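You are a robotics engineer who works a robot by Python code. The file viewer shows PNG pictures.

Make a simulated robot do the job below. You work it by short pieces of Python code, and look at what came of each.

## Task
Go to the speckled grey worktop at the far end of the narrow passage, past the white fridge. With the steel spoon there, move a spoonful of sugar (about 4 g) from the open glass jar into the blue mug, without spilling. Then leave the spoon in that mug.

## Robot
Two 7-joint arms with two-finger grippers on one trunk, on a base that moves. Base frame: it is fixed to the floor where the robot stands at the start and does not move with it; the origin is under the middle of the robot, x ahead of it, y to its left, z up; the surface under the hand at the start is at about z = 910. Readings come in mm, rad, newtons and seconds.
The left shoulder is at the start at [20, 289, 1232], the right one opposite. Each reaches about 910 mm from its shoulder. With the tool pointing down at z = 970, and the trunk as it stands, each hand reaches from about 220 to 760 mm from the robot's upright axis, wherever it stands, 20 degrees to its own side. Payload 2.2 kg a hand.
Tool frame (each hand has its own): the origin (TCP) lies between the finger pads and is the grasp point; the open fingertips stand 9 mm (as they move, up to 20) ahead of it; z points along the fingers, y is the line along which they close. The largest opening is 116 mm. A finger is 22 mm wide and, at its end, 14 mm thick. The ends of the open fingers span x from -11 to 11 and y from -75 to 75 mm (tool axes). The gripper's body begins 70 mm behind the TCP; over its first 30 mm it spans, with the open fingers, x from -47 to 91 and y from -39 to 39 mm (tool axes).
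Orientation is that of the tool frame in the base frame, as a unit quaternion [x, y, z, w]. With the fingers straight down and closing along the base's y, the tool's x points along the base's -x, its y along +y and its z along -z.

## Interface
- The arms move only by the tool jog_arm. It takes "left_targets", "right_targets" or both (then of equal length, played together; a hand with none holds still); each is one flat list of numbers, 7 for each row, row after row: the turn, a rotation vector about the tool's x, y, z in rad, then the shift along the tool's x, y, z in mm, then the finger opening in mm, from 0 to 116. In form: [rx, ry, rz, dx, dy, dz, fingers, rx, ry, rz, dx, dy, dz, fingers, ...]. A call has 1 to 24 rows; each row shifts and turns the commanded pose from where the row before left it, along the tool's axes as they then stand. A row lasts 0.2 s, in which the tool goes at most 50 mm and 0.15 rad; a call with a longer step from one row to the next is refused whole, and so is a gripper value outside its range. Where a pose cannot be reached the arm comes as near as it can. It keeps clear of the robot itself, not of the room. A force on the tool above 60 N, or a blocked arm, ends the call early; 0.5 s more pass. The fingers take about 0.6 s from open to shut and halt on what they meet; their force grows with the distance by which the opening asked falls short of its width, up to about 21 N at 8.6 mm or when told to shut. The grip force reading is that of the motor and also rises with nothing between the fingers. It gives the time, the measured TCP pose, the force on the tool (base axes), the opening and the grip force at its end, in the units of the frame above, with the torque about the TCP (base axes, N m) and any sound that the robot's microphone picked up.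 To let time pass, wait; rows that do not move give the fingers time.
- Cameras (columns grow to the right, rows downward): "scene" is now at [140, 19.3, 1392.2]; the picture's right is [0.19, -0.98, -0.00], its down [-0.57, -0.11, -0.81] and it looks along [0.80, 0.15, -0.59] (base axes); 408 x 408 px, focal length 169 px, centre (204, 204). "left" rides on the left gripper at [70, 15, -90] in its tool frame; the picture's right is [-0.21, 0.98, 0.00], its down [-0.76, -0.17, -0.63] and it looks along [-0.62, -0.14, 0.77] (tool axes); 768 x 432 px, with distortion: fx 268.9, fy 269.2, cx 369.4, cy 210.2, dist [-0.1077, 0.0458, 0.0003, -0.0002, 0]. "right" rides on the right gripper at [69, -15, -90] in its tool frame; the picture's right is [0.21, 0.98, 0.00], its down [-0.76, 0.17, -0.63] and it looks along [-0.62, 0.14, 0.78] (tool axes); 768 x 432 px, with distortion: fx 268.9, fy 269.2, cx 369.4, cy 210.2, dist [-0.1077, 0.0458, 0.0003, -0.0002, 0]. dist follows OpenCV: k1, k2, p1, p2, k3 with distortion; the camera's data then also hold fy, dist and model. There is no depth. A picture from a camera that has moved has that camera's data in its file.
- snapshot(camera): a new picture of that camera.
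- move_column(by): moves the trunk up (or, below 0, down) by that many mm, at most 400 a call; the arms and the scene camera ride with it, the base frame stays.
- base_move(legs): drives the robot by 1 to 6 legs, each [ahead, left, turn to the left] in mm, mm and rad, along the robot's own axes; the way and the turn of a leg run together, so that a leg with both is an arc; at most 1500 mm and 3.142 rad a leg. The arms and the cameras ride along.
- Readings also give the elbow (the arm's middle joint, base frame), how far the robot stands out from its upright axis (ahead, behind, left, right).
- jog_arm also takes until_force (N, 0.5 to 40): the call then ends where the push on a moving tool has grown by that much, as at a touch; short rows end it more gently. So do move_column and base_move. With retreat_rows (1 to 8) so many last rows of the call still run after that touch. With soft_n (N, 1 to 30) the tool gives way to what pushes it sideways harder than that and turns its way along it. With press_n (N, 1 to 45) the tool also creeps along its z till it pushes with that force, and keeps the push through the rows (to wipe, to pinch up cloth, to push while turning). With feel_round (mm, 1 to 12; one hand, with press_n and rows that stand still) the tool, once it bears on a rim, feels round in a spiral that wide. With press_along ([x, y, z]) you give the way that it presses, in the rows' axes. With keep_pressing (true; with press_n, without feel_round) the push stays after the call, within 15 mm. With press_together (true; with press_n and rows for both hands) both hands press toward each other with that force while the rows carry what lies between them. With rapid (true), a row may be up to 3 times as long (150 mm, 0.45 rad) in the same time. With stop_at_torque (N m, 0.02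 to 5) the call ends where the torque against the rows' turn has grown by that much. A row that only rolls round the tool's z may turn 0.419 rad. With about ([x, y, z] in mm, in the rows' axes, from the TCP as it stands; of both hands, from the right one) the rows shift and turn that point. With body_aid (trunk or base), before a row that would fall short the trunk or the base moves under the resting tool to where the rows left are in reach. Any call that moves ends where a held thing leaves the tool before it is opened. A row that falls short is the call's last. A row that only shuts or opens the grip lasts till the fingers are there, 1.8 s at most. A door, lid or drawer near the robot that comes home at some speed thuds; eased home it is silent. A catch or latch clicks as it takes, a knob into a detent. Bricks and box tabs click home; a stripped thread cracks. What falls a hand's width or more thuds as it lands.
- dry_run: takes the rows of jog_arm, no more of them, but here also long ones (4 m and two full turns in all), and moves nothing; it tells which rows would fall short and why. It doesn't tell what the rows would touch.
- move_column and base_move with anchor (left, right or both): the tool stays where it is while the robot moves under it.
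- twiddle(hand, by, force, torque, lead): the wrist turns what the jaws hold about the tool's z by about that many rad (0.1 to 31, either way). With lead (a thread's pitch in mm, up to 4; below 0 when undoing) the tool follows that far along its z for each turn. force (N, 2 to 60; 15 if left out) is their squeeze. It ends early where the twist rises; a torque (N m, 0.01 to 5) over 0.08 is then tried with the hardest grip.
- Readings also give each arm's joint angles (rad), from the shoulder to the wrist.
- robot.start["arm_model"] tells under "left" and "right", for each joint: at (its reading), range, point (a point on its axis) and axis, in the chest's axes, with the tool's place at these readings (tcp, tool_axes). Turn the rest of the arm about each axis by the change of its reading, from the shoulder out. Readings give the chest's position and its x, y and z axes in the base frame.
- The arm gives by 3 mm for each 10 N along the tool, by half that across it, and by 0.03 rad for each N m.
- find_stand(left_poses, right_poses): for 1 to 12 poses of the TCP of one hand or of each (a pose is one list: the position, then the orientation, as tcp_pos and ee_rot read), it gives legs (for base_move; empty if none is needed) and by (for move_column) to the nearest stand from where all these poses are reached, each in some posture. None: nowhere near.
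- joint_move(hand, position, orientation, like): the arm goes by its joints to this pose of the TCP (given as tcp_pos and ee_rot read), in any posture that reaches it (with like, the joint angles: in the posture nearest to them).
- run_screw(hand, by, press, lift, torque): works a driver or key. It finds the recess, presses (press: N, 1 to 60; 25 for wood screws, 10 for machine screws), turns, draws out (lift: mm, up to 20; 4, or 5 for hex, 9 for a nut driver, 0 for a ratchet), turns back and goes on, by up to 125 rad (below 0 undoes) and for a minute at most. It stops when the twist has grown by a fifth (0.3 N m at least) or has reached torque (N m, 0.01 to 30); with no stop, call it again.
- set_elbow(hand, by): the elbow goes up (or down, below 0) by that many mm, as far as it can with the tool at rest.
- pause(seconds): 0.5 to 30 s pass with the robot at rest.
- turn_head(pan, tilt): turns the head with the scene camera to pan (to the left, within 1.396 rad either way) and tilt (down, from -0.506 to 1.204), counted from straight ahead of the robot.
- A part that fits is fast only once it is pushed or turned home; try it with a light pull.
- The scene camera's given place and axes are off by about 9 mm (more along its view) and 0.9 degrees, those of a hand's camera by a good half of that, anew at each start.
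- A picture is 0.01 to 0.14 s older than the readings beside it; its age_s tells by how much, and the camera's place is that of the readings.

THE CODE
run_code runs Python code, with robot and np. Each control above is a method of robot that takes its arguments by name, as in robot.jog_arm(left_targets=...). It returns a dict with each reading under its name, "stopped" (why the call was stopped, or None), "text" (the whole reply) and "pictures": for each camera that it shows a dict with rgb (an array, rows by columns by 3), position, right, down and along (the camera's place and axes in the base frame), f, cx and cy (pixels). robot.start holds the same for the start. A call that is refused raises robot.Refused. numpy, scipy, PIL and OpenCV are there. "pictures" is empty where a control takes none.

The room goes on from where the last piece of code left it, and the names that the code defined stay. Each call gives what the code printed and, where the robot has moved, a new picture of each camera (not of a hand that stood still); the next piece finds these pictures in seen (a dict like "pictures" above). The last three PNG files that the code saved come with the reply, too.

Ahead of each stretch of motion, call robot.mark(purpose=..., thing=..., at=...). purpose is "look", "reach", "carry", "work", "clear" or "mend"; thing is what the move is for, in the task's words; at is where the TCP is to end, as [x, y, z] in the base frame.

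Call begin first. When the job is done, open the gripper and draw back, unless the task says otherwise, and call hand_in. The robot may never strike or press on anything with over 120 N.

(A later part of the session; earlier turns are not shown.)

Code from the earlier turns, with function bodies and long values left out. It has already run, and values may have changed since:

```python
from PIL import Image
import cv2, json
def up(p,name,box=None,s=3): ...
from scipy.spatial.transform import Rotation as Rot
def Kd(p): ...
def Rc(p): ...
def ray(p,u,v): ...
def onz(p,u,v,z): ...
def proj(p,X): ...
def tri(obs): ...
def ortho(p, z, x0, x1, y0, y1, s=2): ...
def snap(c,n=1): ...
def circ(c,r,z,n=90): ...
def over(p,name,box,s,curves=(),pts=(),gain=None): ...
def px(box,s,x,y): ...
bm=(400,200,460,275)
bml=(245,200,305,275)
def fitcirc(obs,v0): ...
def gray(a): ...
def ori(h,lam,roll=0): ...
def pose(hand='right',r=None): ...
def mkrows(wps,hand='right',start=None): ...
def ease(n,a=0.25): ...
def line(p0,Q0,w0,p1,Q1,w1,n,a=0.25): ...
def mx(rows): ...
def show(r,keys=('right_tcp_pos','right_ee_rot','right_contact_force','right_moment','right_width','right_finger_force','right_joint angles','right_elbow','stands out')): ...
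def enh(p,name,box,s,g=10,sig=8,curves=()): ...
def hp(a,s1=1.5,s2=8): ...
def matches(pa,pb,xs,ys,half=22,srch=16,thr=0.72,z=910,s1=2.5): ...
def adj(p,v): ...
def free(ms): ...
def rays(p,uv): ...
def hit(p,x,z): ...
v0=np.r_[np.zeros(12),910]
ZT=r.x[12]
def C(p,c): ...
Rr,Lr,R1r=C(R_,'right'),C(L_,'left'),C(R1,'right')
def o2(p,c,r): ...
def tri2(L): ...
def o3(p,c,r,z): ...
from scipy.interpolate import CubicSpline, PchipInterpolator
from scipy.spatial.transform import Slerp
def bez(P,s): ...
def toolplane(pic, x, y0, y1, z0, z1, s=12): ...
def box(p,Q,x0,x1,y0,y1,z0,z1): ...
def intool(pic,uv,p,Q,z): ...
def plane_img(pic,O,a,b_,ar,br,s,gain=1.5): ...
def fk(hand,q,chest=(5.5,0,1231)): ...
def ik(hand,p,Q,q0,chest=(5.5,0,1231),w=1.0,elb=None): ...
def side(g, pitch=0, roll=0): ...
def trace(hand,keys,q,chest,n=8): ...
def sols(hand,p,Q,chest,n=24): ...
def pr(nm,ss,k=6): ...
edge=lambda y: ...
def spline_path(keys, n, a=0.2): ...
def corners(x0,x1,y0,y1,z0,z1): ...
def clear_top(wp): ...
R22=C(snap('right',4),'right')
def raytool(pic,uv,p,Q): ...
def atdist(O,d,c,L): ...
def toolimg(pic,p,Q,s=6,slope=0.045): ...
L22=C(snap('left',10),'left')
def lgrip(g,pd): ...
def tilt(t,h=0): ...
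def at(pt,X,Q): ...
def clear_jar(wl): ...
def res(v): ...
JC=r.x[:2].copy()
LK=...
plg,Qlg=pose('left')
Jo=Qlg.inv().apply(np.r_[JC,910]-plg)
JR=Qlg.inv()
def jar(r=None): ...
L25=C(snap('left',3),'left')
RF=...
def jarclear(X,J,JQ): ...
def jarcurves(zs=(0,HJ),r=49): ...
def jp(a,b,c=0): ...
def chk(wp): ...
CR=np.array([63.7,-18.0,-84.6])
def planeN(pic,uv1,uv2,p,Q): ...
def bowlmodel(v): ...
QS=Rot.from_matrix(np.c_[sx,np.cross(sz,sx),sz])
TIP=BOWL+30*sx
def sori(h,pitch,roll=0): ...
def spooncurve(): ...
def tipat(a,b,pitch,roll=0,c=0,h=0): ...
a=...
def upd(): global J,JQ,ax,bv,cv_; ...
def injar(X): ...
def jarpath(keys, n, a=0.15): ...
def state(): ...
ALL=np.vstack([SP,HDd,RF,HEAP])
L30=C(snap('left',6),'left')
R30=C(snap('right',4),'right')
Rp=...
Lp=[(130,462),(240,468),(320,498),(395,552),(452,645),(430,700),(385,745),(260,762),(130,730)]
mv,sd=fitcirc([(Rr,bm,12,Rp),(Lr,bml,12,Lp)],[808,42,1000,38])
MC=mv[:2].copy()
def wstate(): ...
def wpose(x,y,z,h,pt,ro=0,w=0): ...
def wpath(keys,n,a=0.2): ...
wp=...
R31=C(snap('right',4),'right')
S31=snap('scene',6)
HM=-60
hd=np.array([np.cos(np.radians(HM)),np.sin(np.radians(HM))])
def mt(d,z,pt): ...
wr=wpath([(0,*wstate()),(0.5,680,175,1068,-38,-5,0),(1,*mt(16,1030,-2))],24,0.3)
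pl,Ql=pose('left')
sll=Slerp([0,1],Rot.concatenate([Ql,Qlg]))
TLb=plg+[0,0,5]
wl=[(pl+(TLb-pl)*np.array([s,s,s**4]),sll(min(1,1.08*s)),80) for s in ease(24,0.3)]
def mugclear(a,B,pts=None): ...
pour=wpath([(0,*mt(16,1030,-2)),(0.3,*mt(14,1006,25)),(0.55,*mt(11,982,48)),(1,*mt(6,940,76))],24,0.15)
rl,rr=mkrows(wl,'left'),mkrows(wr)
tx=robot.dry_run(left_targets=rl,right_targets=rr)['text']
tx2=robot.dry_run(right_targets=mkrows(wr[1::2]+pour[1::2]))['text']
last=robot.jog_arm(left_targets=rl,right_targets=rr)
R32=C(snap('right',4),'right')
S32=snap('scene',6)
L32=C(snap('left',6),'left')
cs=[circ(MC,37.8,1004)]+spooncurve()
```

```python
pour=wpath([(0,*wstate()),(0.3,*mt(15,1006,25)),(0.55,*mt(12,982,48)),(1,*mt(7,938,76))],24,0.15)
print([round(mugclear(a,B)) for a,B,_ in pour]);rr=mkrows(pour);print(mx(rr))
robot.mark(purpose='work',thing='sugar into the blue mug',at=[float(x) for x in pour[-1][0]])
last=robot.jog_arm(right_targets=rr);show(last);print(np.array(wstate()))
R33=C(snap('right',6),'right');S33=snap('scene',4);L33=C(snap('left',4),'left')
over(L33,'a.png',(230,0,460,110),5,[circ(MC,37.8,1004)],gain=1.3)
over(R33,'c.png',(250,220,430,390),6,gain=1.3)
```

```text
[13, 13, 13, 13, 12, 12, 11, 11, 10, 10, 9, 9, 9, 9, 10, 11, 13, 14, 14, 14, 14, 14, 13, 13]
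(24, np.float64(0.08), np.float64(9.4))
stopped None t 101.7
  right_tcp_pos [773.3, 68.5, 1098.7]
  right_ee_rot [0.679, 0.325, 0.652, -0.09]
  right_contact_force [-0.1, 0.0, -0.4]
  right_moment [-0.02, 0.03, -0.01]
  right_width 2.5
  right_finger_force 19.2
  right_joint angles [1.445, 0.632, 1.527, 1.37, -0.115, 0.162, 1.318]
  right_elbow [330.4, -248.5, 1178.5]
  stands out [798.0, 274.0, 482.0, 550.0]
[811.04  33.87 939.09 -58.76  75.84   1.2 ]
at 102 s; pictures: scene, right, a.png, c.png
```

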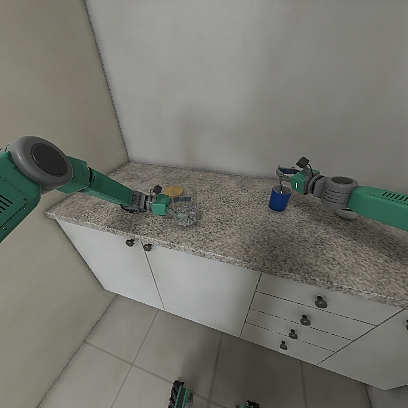

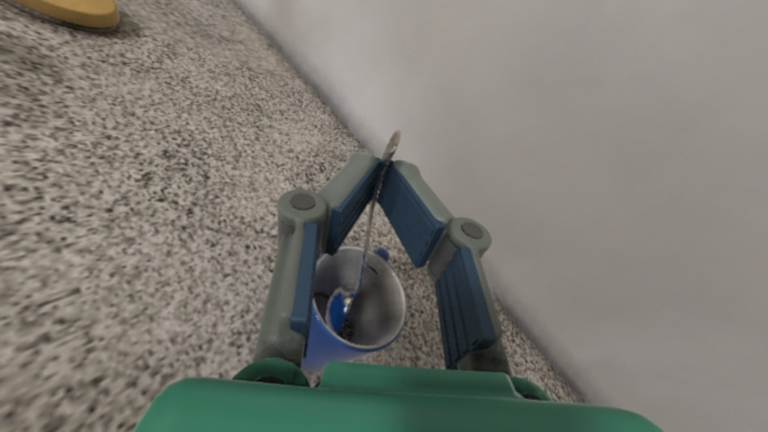

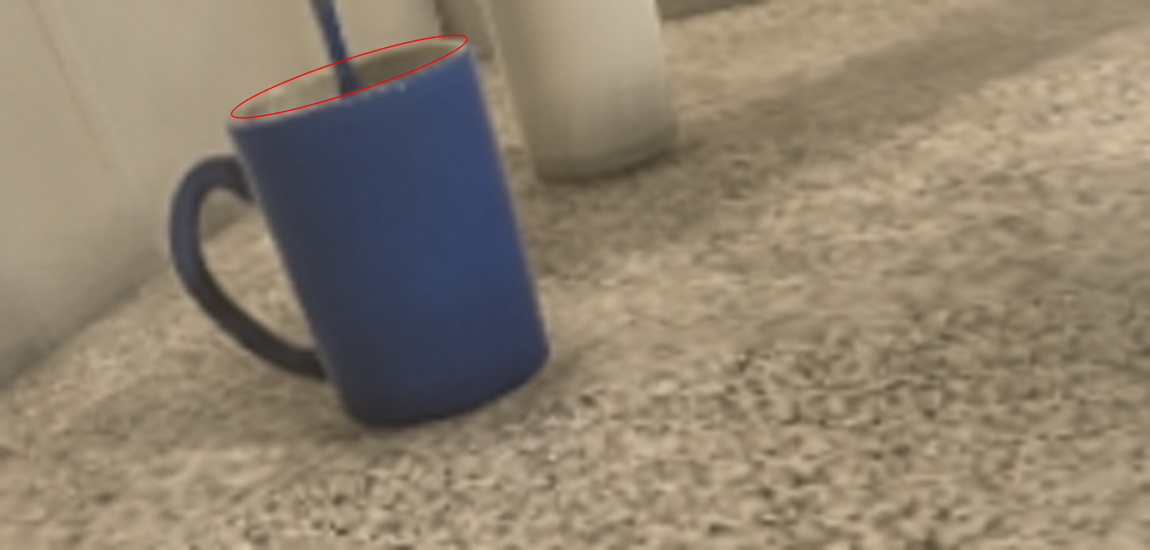

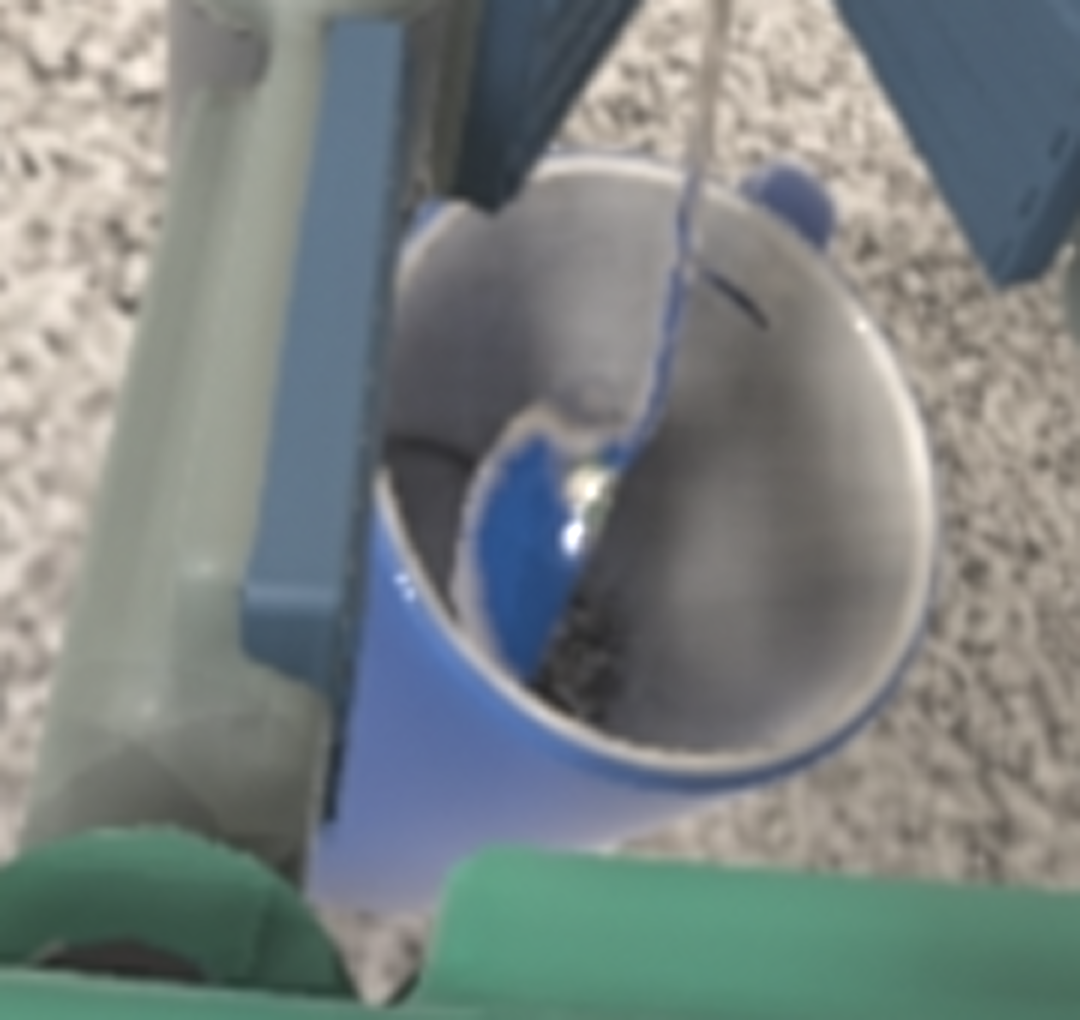

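```python
wp=wpath([(0,*wstate()),(0.6,*mt(12,922,66)),(1,*mt(12,911,65))],16,0.15)
print([round(mugclear(a,B)) for a,B,_ in wp],[round((a+B.apply(TIP))[2]) for a,B,_ in wp])
robot.mark(purpose='carry',thing='steel spoon',at=[float(x) for x in wp[-1][0]+[0,0,5]])
last=robot.jog_arm(right_targets=mkrows(wp),until_force=2.5);show(last);print(np.array(wstate()))
R34=C(snap('right',6),'right');L34=C(snap('left',4),'left')
over(L34,'a.png',(230,0,460,110),5,[circ(MC,37.8,1004)],gain=1.3)
over(R34,'c.png',(250,110,450,390),4,gain=1.3)
```

```text
[13, 13, 13, 12, 11, 10, 10, 9, 7, 5, 4, 2, 2, 0, 0, 0] [938, 937, 935, 933, 931, 929, 927, 925, 923, 921, 919, 917, 915, 913, 912, 911]
stopped stopped in row 15 (right hand): the force on the tool changed by as much as was asked; the commanded pose now lies on the row's line, as far along as the tool got t 105.2
  right_tcp_pos [763.4, 88.7, 1065.5]
  right_ee_rot [0.655, 0.381, 0.652, -0.02]
  right_contact_force [1.3, 0.3, 1.4]
  right_moment [0.0, -0.07, 0.06]
  right_width 2.5
  right_finger_force 19.2
  right_joint angles [1.395, 0.604, 1.515, 1.401, -0.232, 0.251, 1.223]
  right_elbow [330.2, -238.4, 1159.8]
  stands out [787.0, 274.0, 483.0, 542.0]
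[814.58  28.79 917.54 -60.12  65.22  -0.26]
at 106 s; pictures: scene, right, a.png, c.png
```

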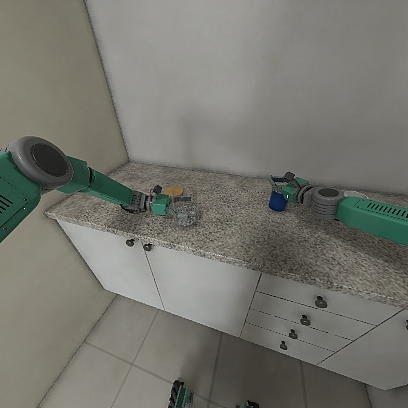

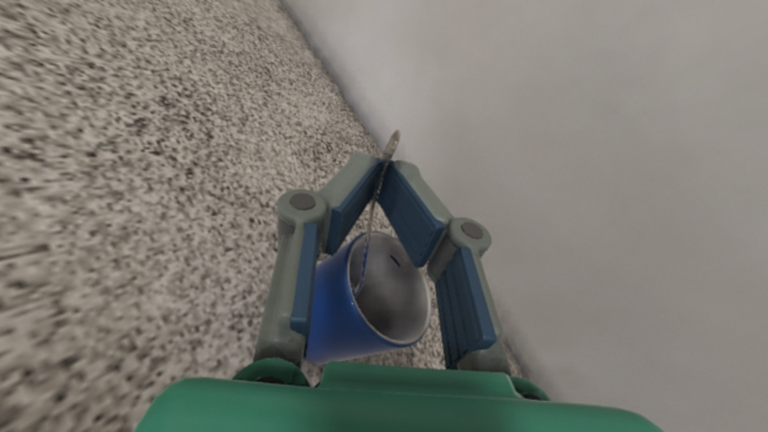

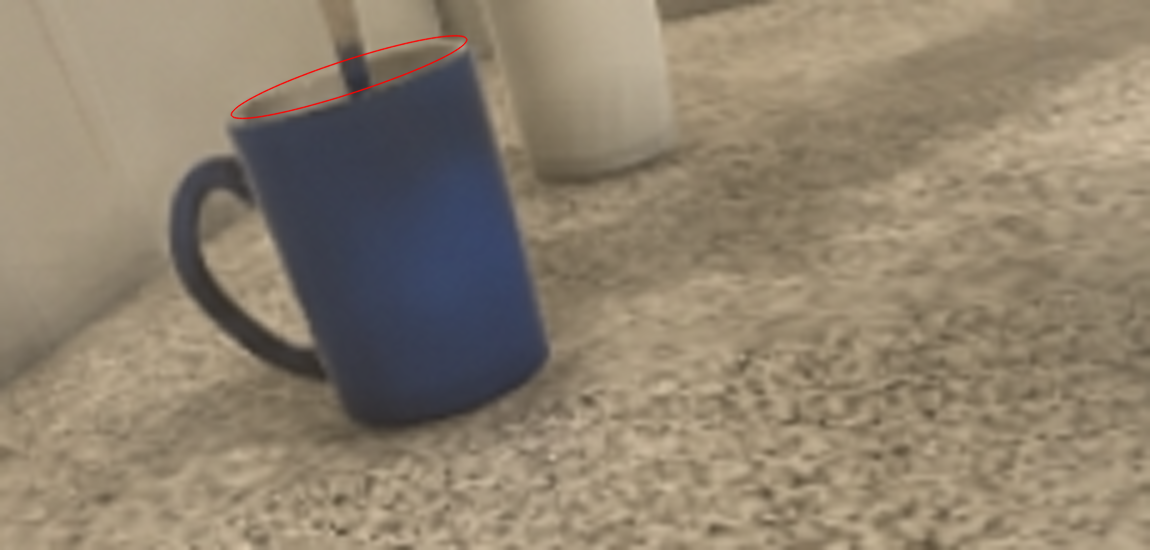

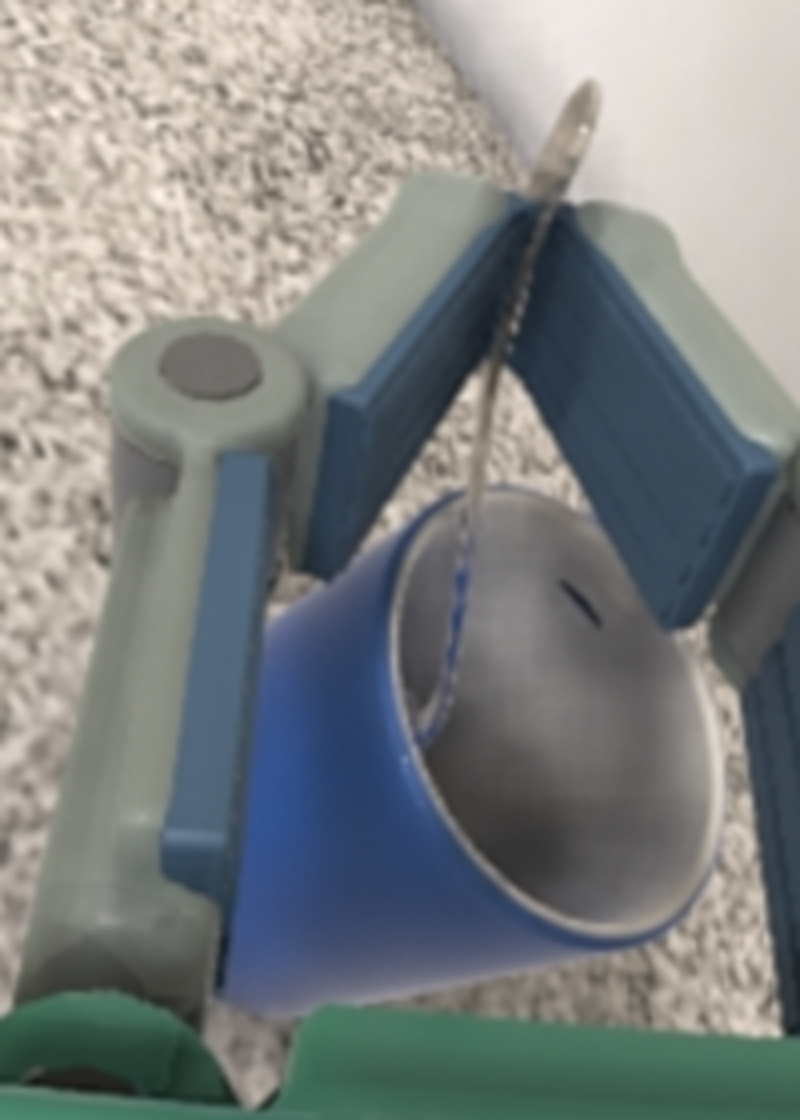

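```python
p,Q=pose()
robot.mark(purpose='clear',thing='steel spoon',at=[float(x) for x in p])
last=robot.jog_arm(right_targets=[x for w in (8,14,22,32,44,58,74) for x in (0,0,0,0,0,0,w)]);show(last)
R35=C(snap('right',4),'right');over(R35,'c.png',(200,90,520,390),3.5,gain=1.3)
pl,Ql=pose('left')
robot.mark(purpose='carry',thing='open glass jar',at=[float(x) for x in plg])
last=robot.jog_arm(left_targets=mkrows([(np.r_[plg[:2],z],Qlg,80) for z in (980,978,976.5,975.3,974.2,973.2,972.2)],'left'),until_force=6);show(last,LK)
```

```text
stopped None t 107.5
  right_tcp_pos [763.4, 88.3, 1065.2]
  right_ee_rot [0.656, 0.381, 0.651, -0.016]
  right_contact_force [0.1, -0.7, 0.3]
  right_moment [-0.02, 0.01, -0.02]
  right_width 72.1
  right_finger_force 0.1
  right_joint angles [1.398, 0.606, 1.51, 1.405, -0.225, 0.264, 1.222]
  right_elbow [334.0, -239.2, 1161.4]
  stands out [806.0, 274.0, 483.0, 542.0]
stopped stopped in row 7 (left hand): the force on the tool changed by as much as was asked; the commanded pose now lies on the row's line, as far along as the tool got t 109.8
  left_tcp_pos [644.4, 421.3, 975.3]
  left_ee_rot [0.576, -0.483, 0.505, 0.424]
  left_contact_force [0.4, 0.7, -3.8]
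  left_moment [-0.1, -0.04, 0.02]
  left_width 100.7
  left_finger_force 20.1
  left_joint angles [1.73, 0.361, 0.3, 1.1, 1.161, -1.274, 0.702]
at 110 s; pictures: scene, right, left, c.png
```

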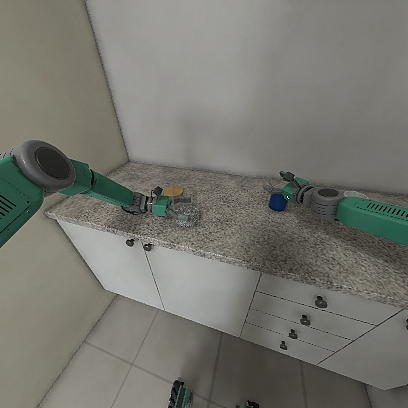

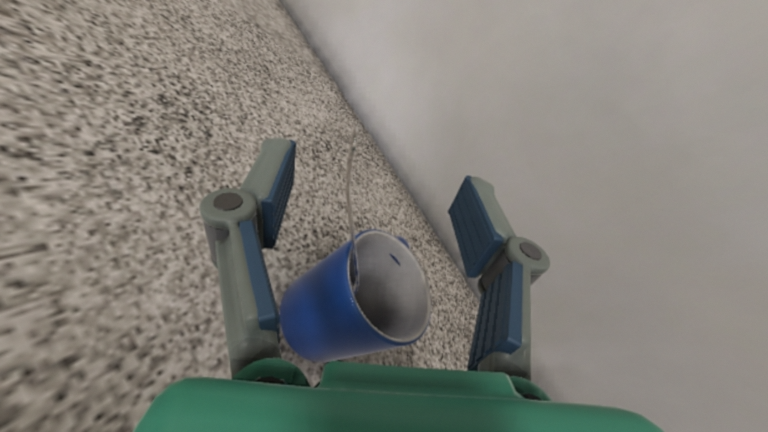

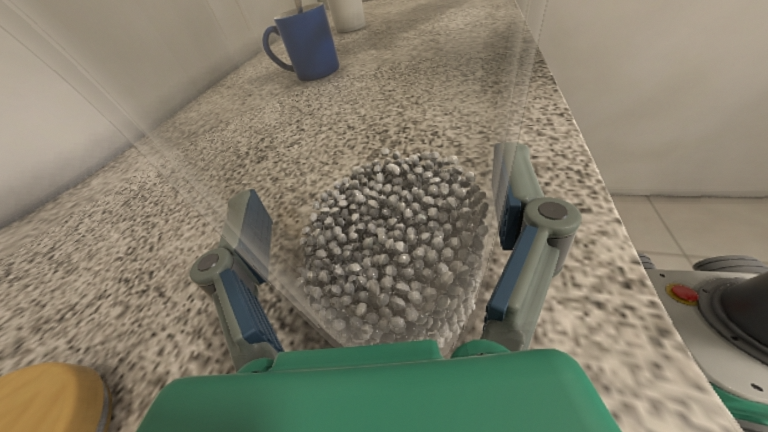

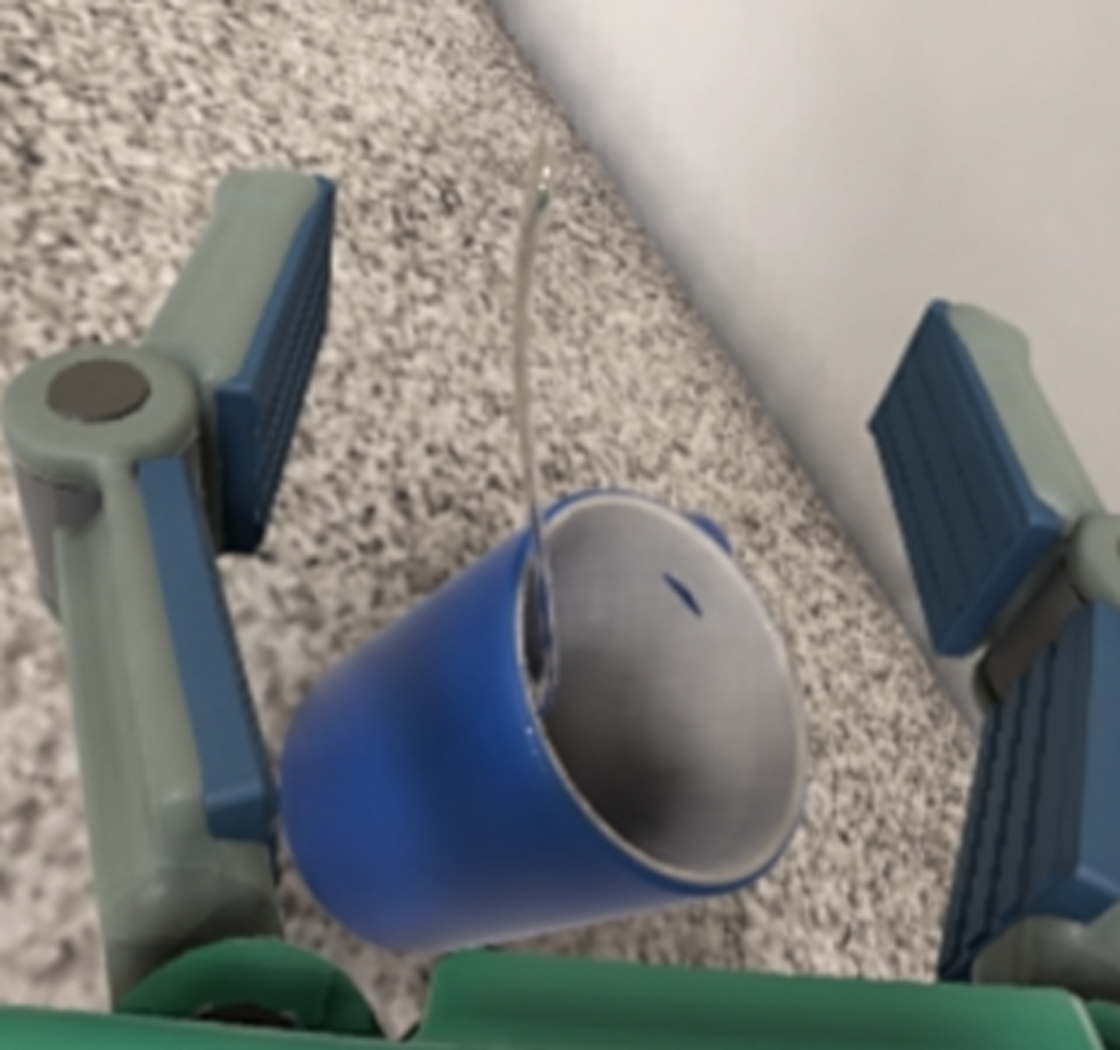

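```python
p,Q=pose();pl,Ql=pose('left')
Qv=side(28,75,0);Qv=Rot.from_rotvec(np.radians(30)*np.array([-np.sin(np.radians(28)),np.cos(np.radians(28)),0]))*Qv
Tv=np.array([792,22,1218.])-Qv.apply(CR);print(Tv)
sl=Slerp([0,1],Rot.concatenate([Q,Qv]))
n=16
wr=[(bez([p,p+Q.apply([60,0,-12]),Tv+[-30,10,20],Tv],s),sl(min(1,s**1.5)),74+26*s) for s in ease(n,0.3)]
hend=np.array([np.r_[MC+12*hd,916]+k*np.r_[-hd*np.cos(np.radians(59)),np.sin(np.radians(59))] for k in range(100,192,6)])
def fclear(a,B,w):
    Y=B.inv().apply(hend-a);o=[]
    for x0,x1,y0,y1,z0,z1 in [(-11,11,w/2,w/2+25,-70,20),(-11,11,-w/2-25,-w/2,-70,20),(-27,27,-48,48,-135,-70),(-95,-45,-35,35,-145,-98)]:
        o.append(np.linalg.norm(np.maximum(np.maximum([x0,y0,z0]-Y,Y-[x1,y1,z1]),0),axis=1).min())
    return round(min(o))
print([fclear(*w) for w in wr],[round(mugclear(a,B,RF)) for a,B,_ in wr])
back=pl-Ql.apply([0,0,125])+[0,0,50]
wl=[(pl,Ql,104),(pl,Ql,116),(pl,Ql,116)]+[(bez([pl,pl-Ql.apply([0,0,90]),back],s),Ql,116) for s in ease(n-3,0.35)]
rl,rr=mkrows(wl,'left'),mkrows(wr);tx=robot.dry_run(left_targets=rl,right_targets=rr)['text'];print(mx(rl),mx(rr),tx)
assert tx.startswith('every') and min(fclear(*w) for w in wr)>10
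robot.mark(purpose='clear',thing='open glass jar and steel spoon',at=[float(x) for x in Tv])
last=robot.jog_arm(left_targets=rl,right_targets=rr);show(last);show(last,LK)
R36=C(snap('right',16),'right');L36=C(snap('left',6),'left')
u0,v0=proj(R36,np.r_[MC,940])[0].astype(int);bx=(u0-55,v0-55,u0+55,v0+55)
a=R36['f32'][bx[1]:bx[3],bx[0]:bx[2]];a=cv2.resize(a,None,fx=10,fy=10,interpolation=cv2.INTER_CUBIC)
Image.fromarray((np.clip(a/150,0,1)**0.8*255).astype(np.uint8)).save('a.png')
over(L36,'b.png',(150,0,620,300),2.6,[circ(JC,49,909)],gain=1.3)
```

```text
[ 847.49   13.14 1126.45]
[27, 26, 24, 20, 12, 2, 2, 4, 13, 26, 38, 48, 55, 58, 60, 61] [54, 59, 66, 74, 81, 86, 92, 97, 102, 106, 107, 106, 104, 101, 100, 99]
(16, np.float64(0.0), np.float64(16.6)) (16, np.float64(0.05), np.float64(15.1)) every row is in reach
Traceback (most recent call last):
  File "code74", line 18, in <module>
    assert tx.startswith('every') and min(fclear(*w) for w in wr)>10
           ^^^^^^^^^^^^^^^^^^^^^^^^^^^^^^^^^^^^^^^^^^^^^^^^^^^^^^^^^
AssertionError
at 110 s; pictures: scene
```

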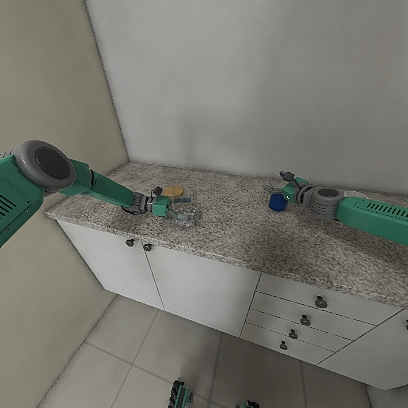

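```python
Tv=np.array([788,22,1228.])-Qv.apply(CR)
c=p+Q.apply([85,-8,-10])
wr=[(bez([p,c,c+[10,-15,25],Tv],s),sl(min(1,s**2)),74+26*min(1,2*s)) for s in ease(n,0.3)]
print([fclear(*w) for w in wr])
rl,rr=mkrows(wl,'left'),mkrows(wr);tx=robot.dry_run(left_targets=rl,right_targets=rr)['text'];print(mx(rl),mx(rr),tx)
assert tx.startswith('every') and min(fclear(*w) for w in wr)>15
robot.mark(purpose='clear',thing='open glass jar and steel spoon',at=[float(x) for x in Tv])
last=robot.jog_arm(left_targets=rl,right_targets=rr);show(last);show(last,LK)
R36=C(snap('right',16),'right');L36=C(snap('left',6),'left')
u0,v0=proj(R36,np.r_[MC,940])[0].astype(int);bx=(u0-55,v0-55,u0+55,v0+55)
a=R36['f32'][bx[1]:bx[3],bx[0]:bx[2]];a=cv2.resize(a,None,fx=10,fy=10,interpolation=cv2.INTER_CUBIC)
Image.fromarray((np.clip(a/150,0,1)**0.8*255).astype(np.uint8)).save('a.png')
over(L36,'b.png',(150,0,620,300),2.6,[circ(JC,49,909)],gain=1.3)
```

```text
[28, 29, 30, 32, 35, 39, 41, 41, 38, 34, 31, 27, 35, 48, 58, 63]
(16, np.float64(0.0), np.float64(16.6)) (16, np.float64(0.059), np.float64(22.2)) every row is in reach
stopped None t 114.6
  right_tcp_pos [843.9, 13.0, 1135.5]
  right_ee_rot [0.806, 0.317, 0.497, -0.058]
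  right_contact_force [0.5, -0.6, 0.4]
  right_moment [0.03, -0.04, 0.0]
  right_width 97.8
  right_finger_force 0.1
  right_joint angles [2.014, 0.159, 0.3, 0.89, 0.764, -0.335, 1.59]
  right_elbow [360.5, -105.3, 1347.5]
  stands out [894.0, 274.0, 566.0, 401.0]
stopped None t 114.6
  left_tcp_pos [623.5, 543.3, 1041.7]
  left_ee_rot [0.576, -0.484, 0.504, 0.424]
  left_contact_force [0.1, -0.2, -0.7]
  left_moment [0.02, -0.01, 0.03]
  left_width 114.6
  left_finger_force 0.1
  left_joint angles [1.899, 0.553, 0.194, 1.148, 1.019, -1.422, 0.792]
at 116 s; pictures: scene, right, left, a.png, b.png
```

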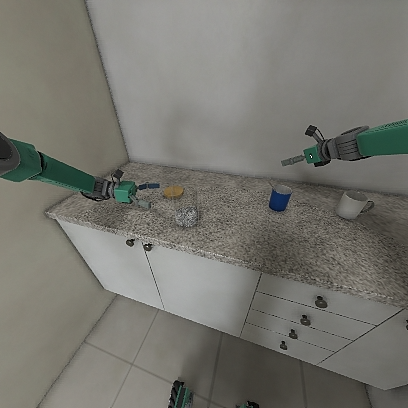

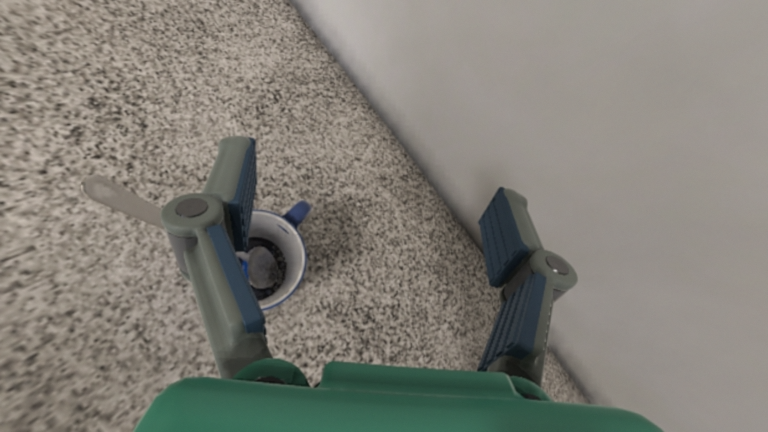

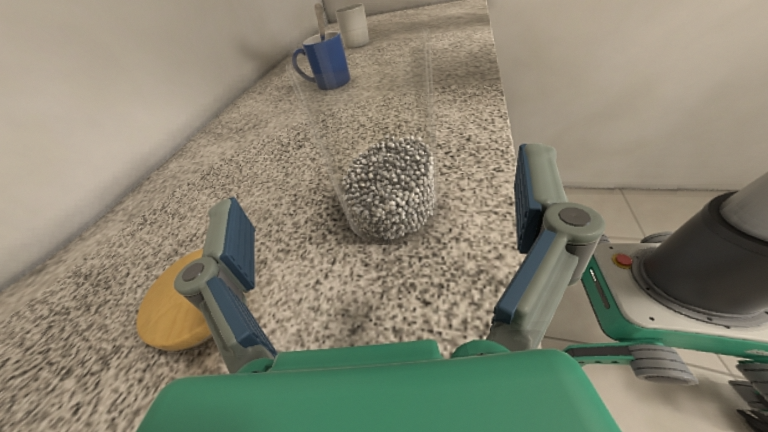

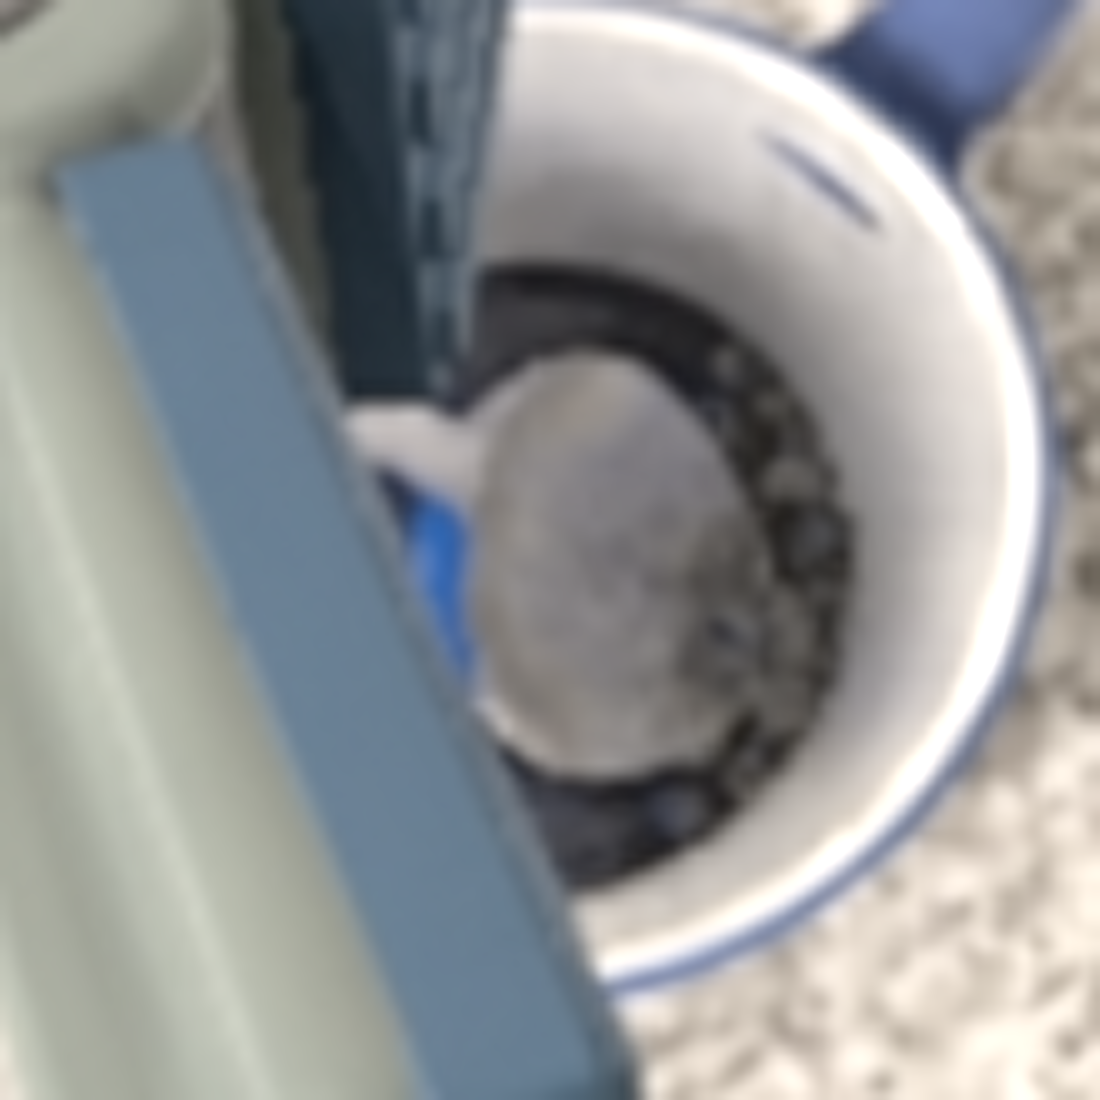

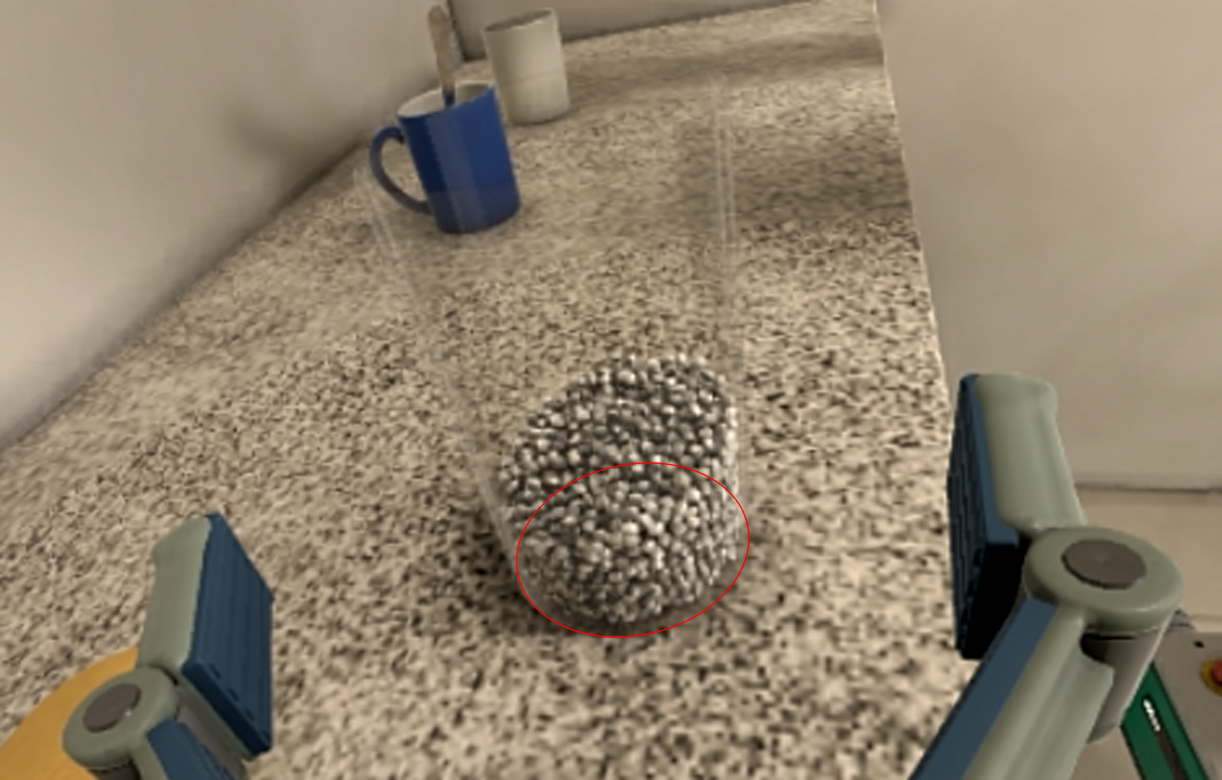

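```python
p,Q=pose();T=np.array([690,-70,1220.])
wr=[(bez([p,p+[-30,-25,60],T],s),Q,100) for s in ease(10,0.35)]
print([fclear(*w) for w in wr]);rr=mkrows(wr);tx=robot.dry_run(right_targets=rr)['text'];print(tx)
assert tx.startswith('every') and min(fclear(*w) for w in wr)>30
robot.mark(purpose='clear',thing='steel spoon',at=[float(x) for x in T])
last=robot.jog_arm(right_targets=rr);show(last)
R37=C(snap('right',8),'right');L37=C(snap('left',8),'left');S37=snap('scene',8)
def dmap(pa,pb,x0,x1,y0,y1,s=2):
    a=gray(ortho(pa,ZT,x0,x1,y0,y1,s));b=gray(ortho(pb,ZT,x0,x1,y0,y1,s))
    nz=lambda a:cv2.GaussianBlur(a,(0,0),2.5)/cv2.GaussianBlur(a+1,(0,0),16)
    a,b=nz(a),nz(b);t8=lambda a:np.clip(a*300-170,0,255).astype(np.uint8)
    fl=cv2.calcOpticalFlowFarneback(t8(a),t8(b),None,0.5,3,61,4,7,1.5,0)
    yy,xx=np.mgrid[:a.shape[0],:a.shape[1]].astype(np.float32);bw=cv2.remap(b,xx+fl[...,0],yy+fl[...,1],cv2.INTER_LINEAR)
    return np.clip((bw-a)*400+128,0,255).astype(np.uint8)
Image.fromarray(dmap(L22,L37,480,800,150,520,3)).save('a.png')
Image.fromarray(dmap(Lr,R37,600,900,-60,300,3)).save('b.png')
over(S37,'c.png',(130,150,390,408),4)
```

```text
[65, 68, 74, 85, 101, 120, 144, 167, 183, 191]
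every row is in reach
stopped None t 122.6
  right_tcp_pos [689.3, -70.2, 1219.8]
  right_ee_rot [0.806, 0.317, 0.497, -0.058]
  right_contact_force [0.4, 0.1, -0.1]
  right_moment [0.04, 0.02, 0.04]
  right_width 97.8
  right_finger_force 0.1
  right_joint angles [2.539, 0.52, 0.283, 1.641, 0.716, -0.15, 1.403]
  right_elbow [227.0, -233.2, 1467.4]
  stands out [739.0, 274.0, 565.0, 538.0]
at 124 s; pictures: scene, right, a.png, b.png, c.png
```

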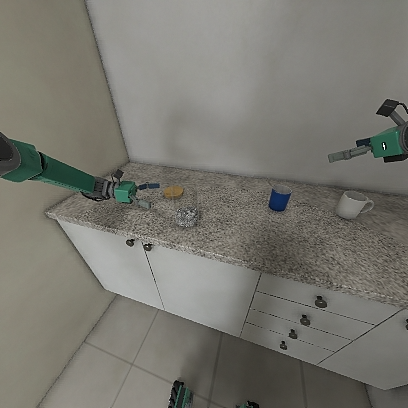

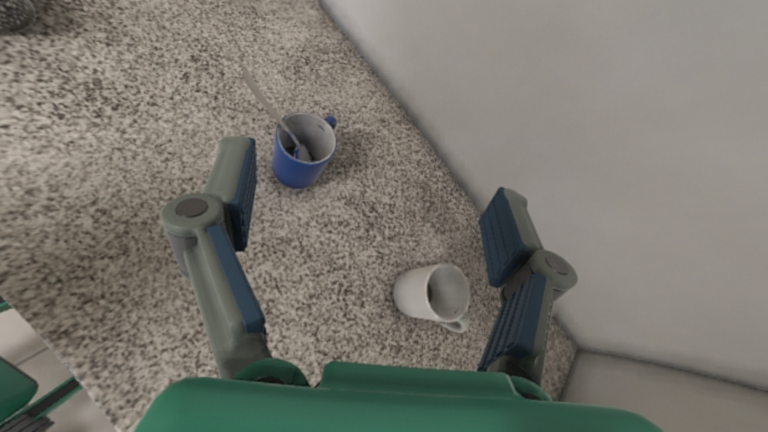

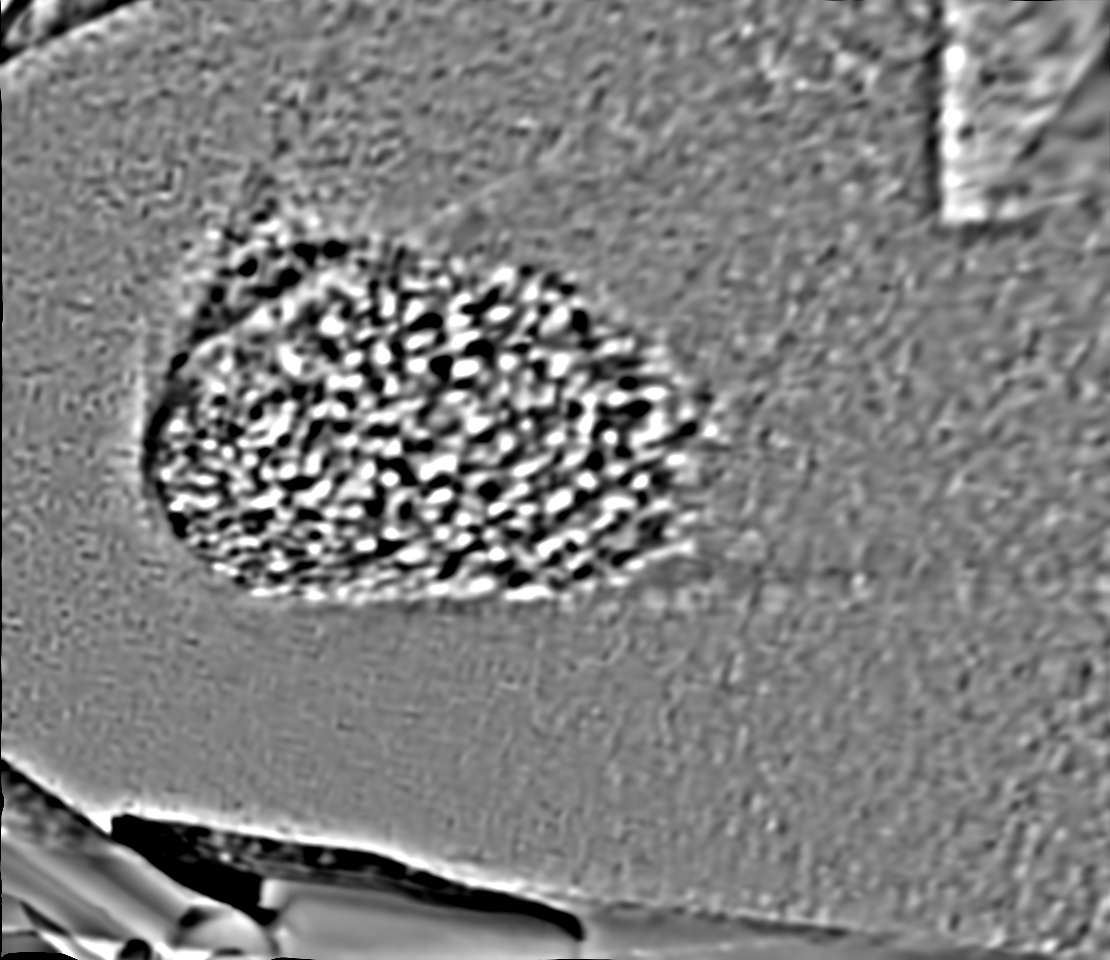

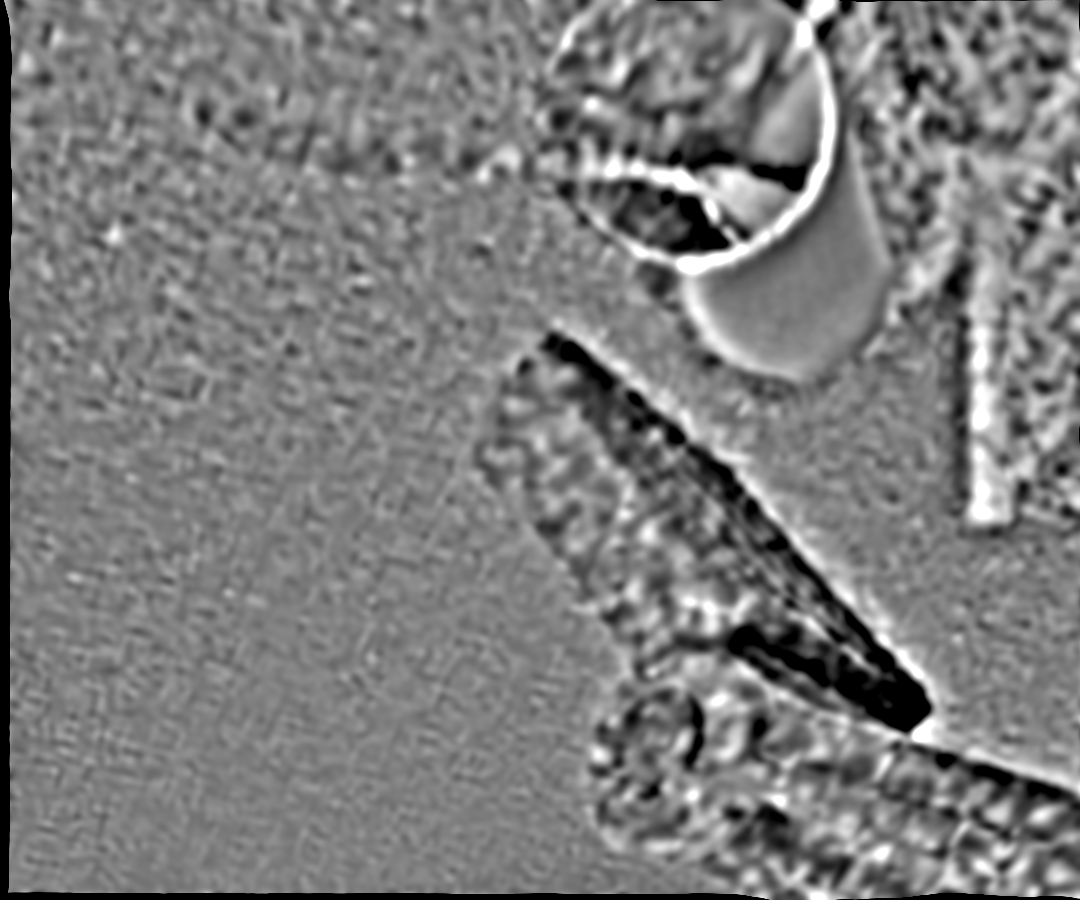

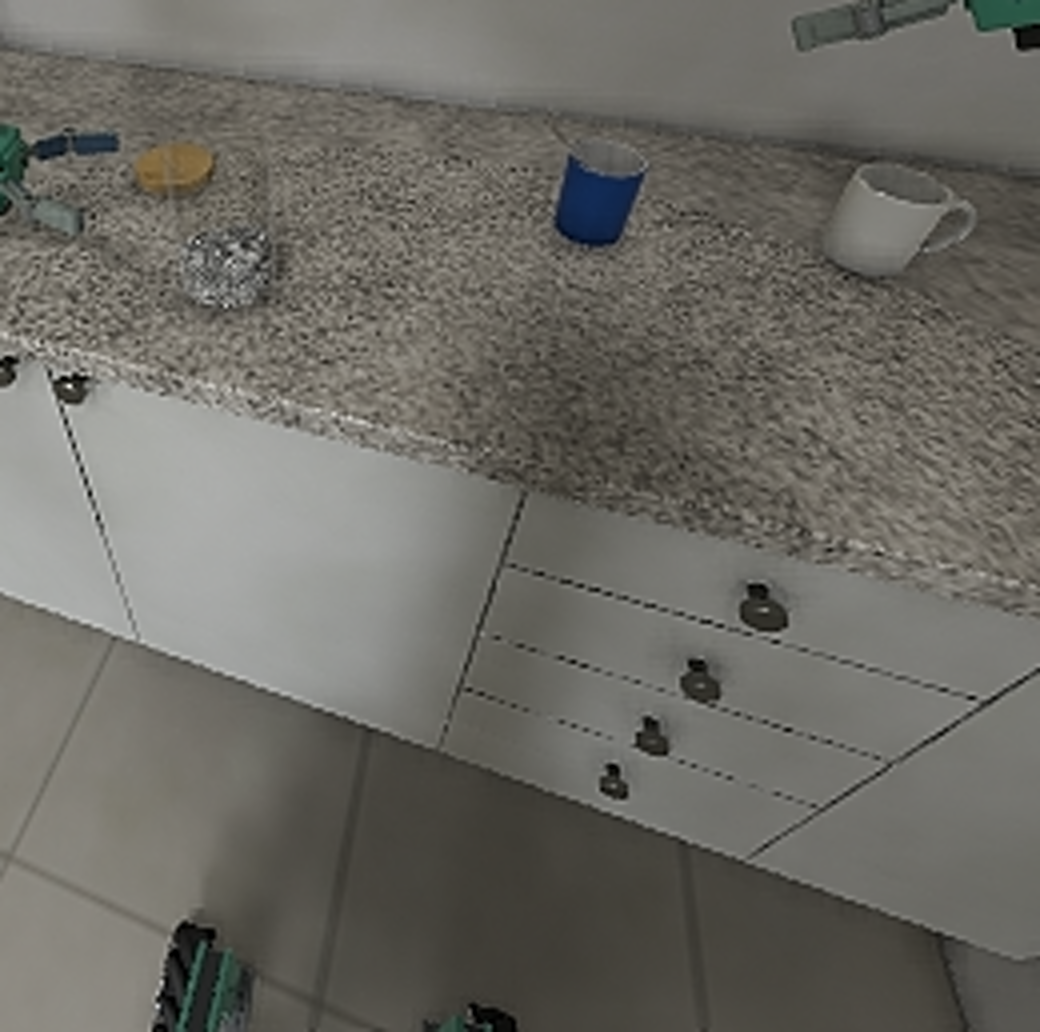

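```python
X=np.array([900-235/3,300-115/3,ZT]);ims=[]
for pic in (Lr,L22,R36,R37,L37):
    ims.append(ortho(pic,ZT,X[0]-20,X[0]+20,X[1]-20,X[1]+20,6)[:240,:240])
Image.fromarray(np.hstack(ims)).save('a.png')
over(R37,'b.png',(170,20,370,200),5,[],[],gain=1.3)
```

```text
at 124 s; pictures: a.png, b.png
```

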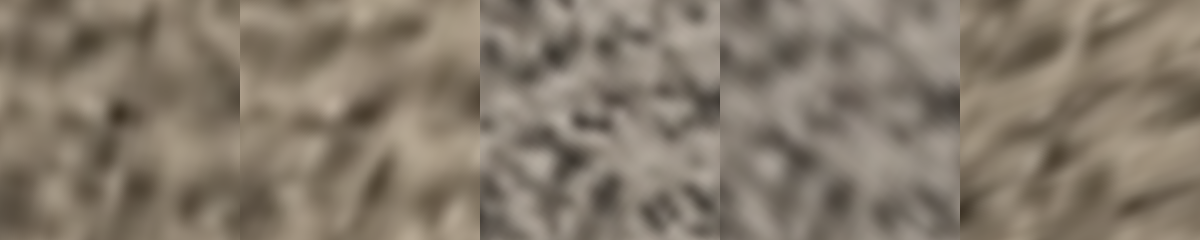

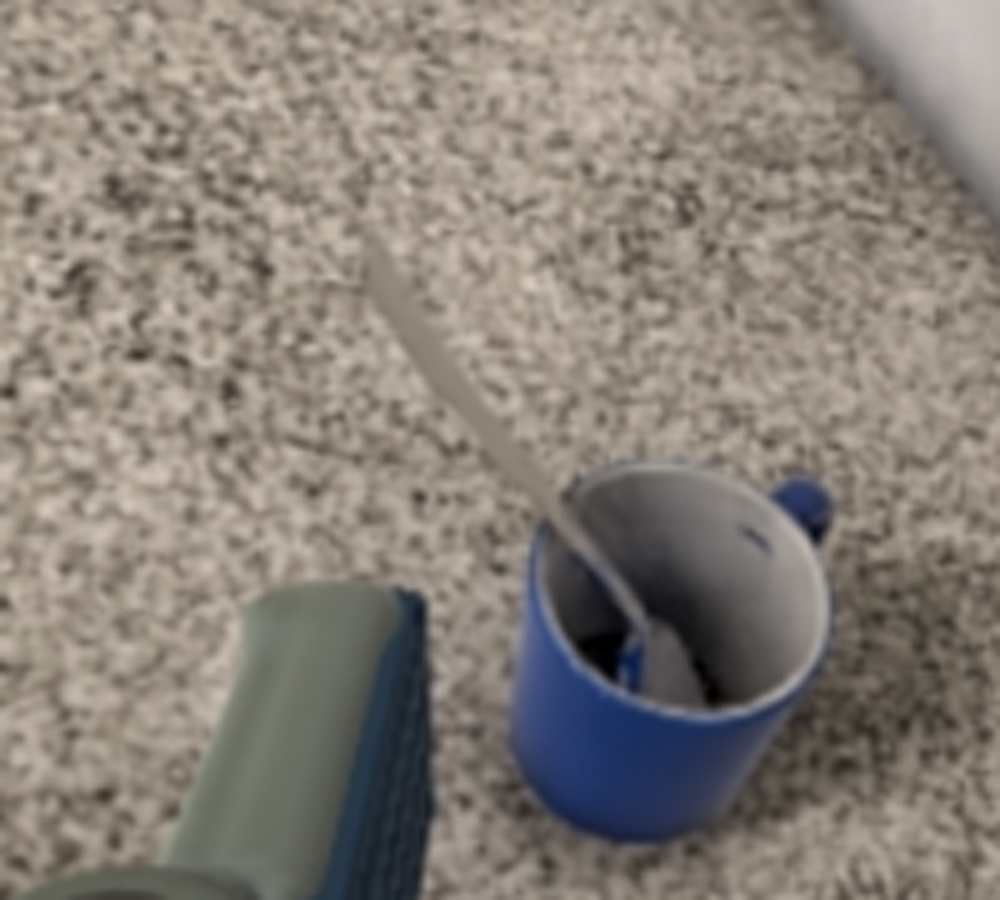

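Request:
hand_in()

```text
Handed in.
```

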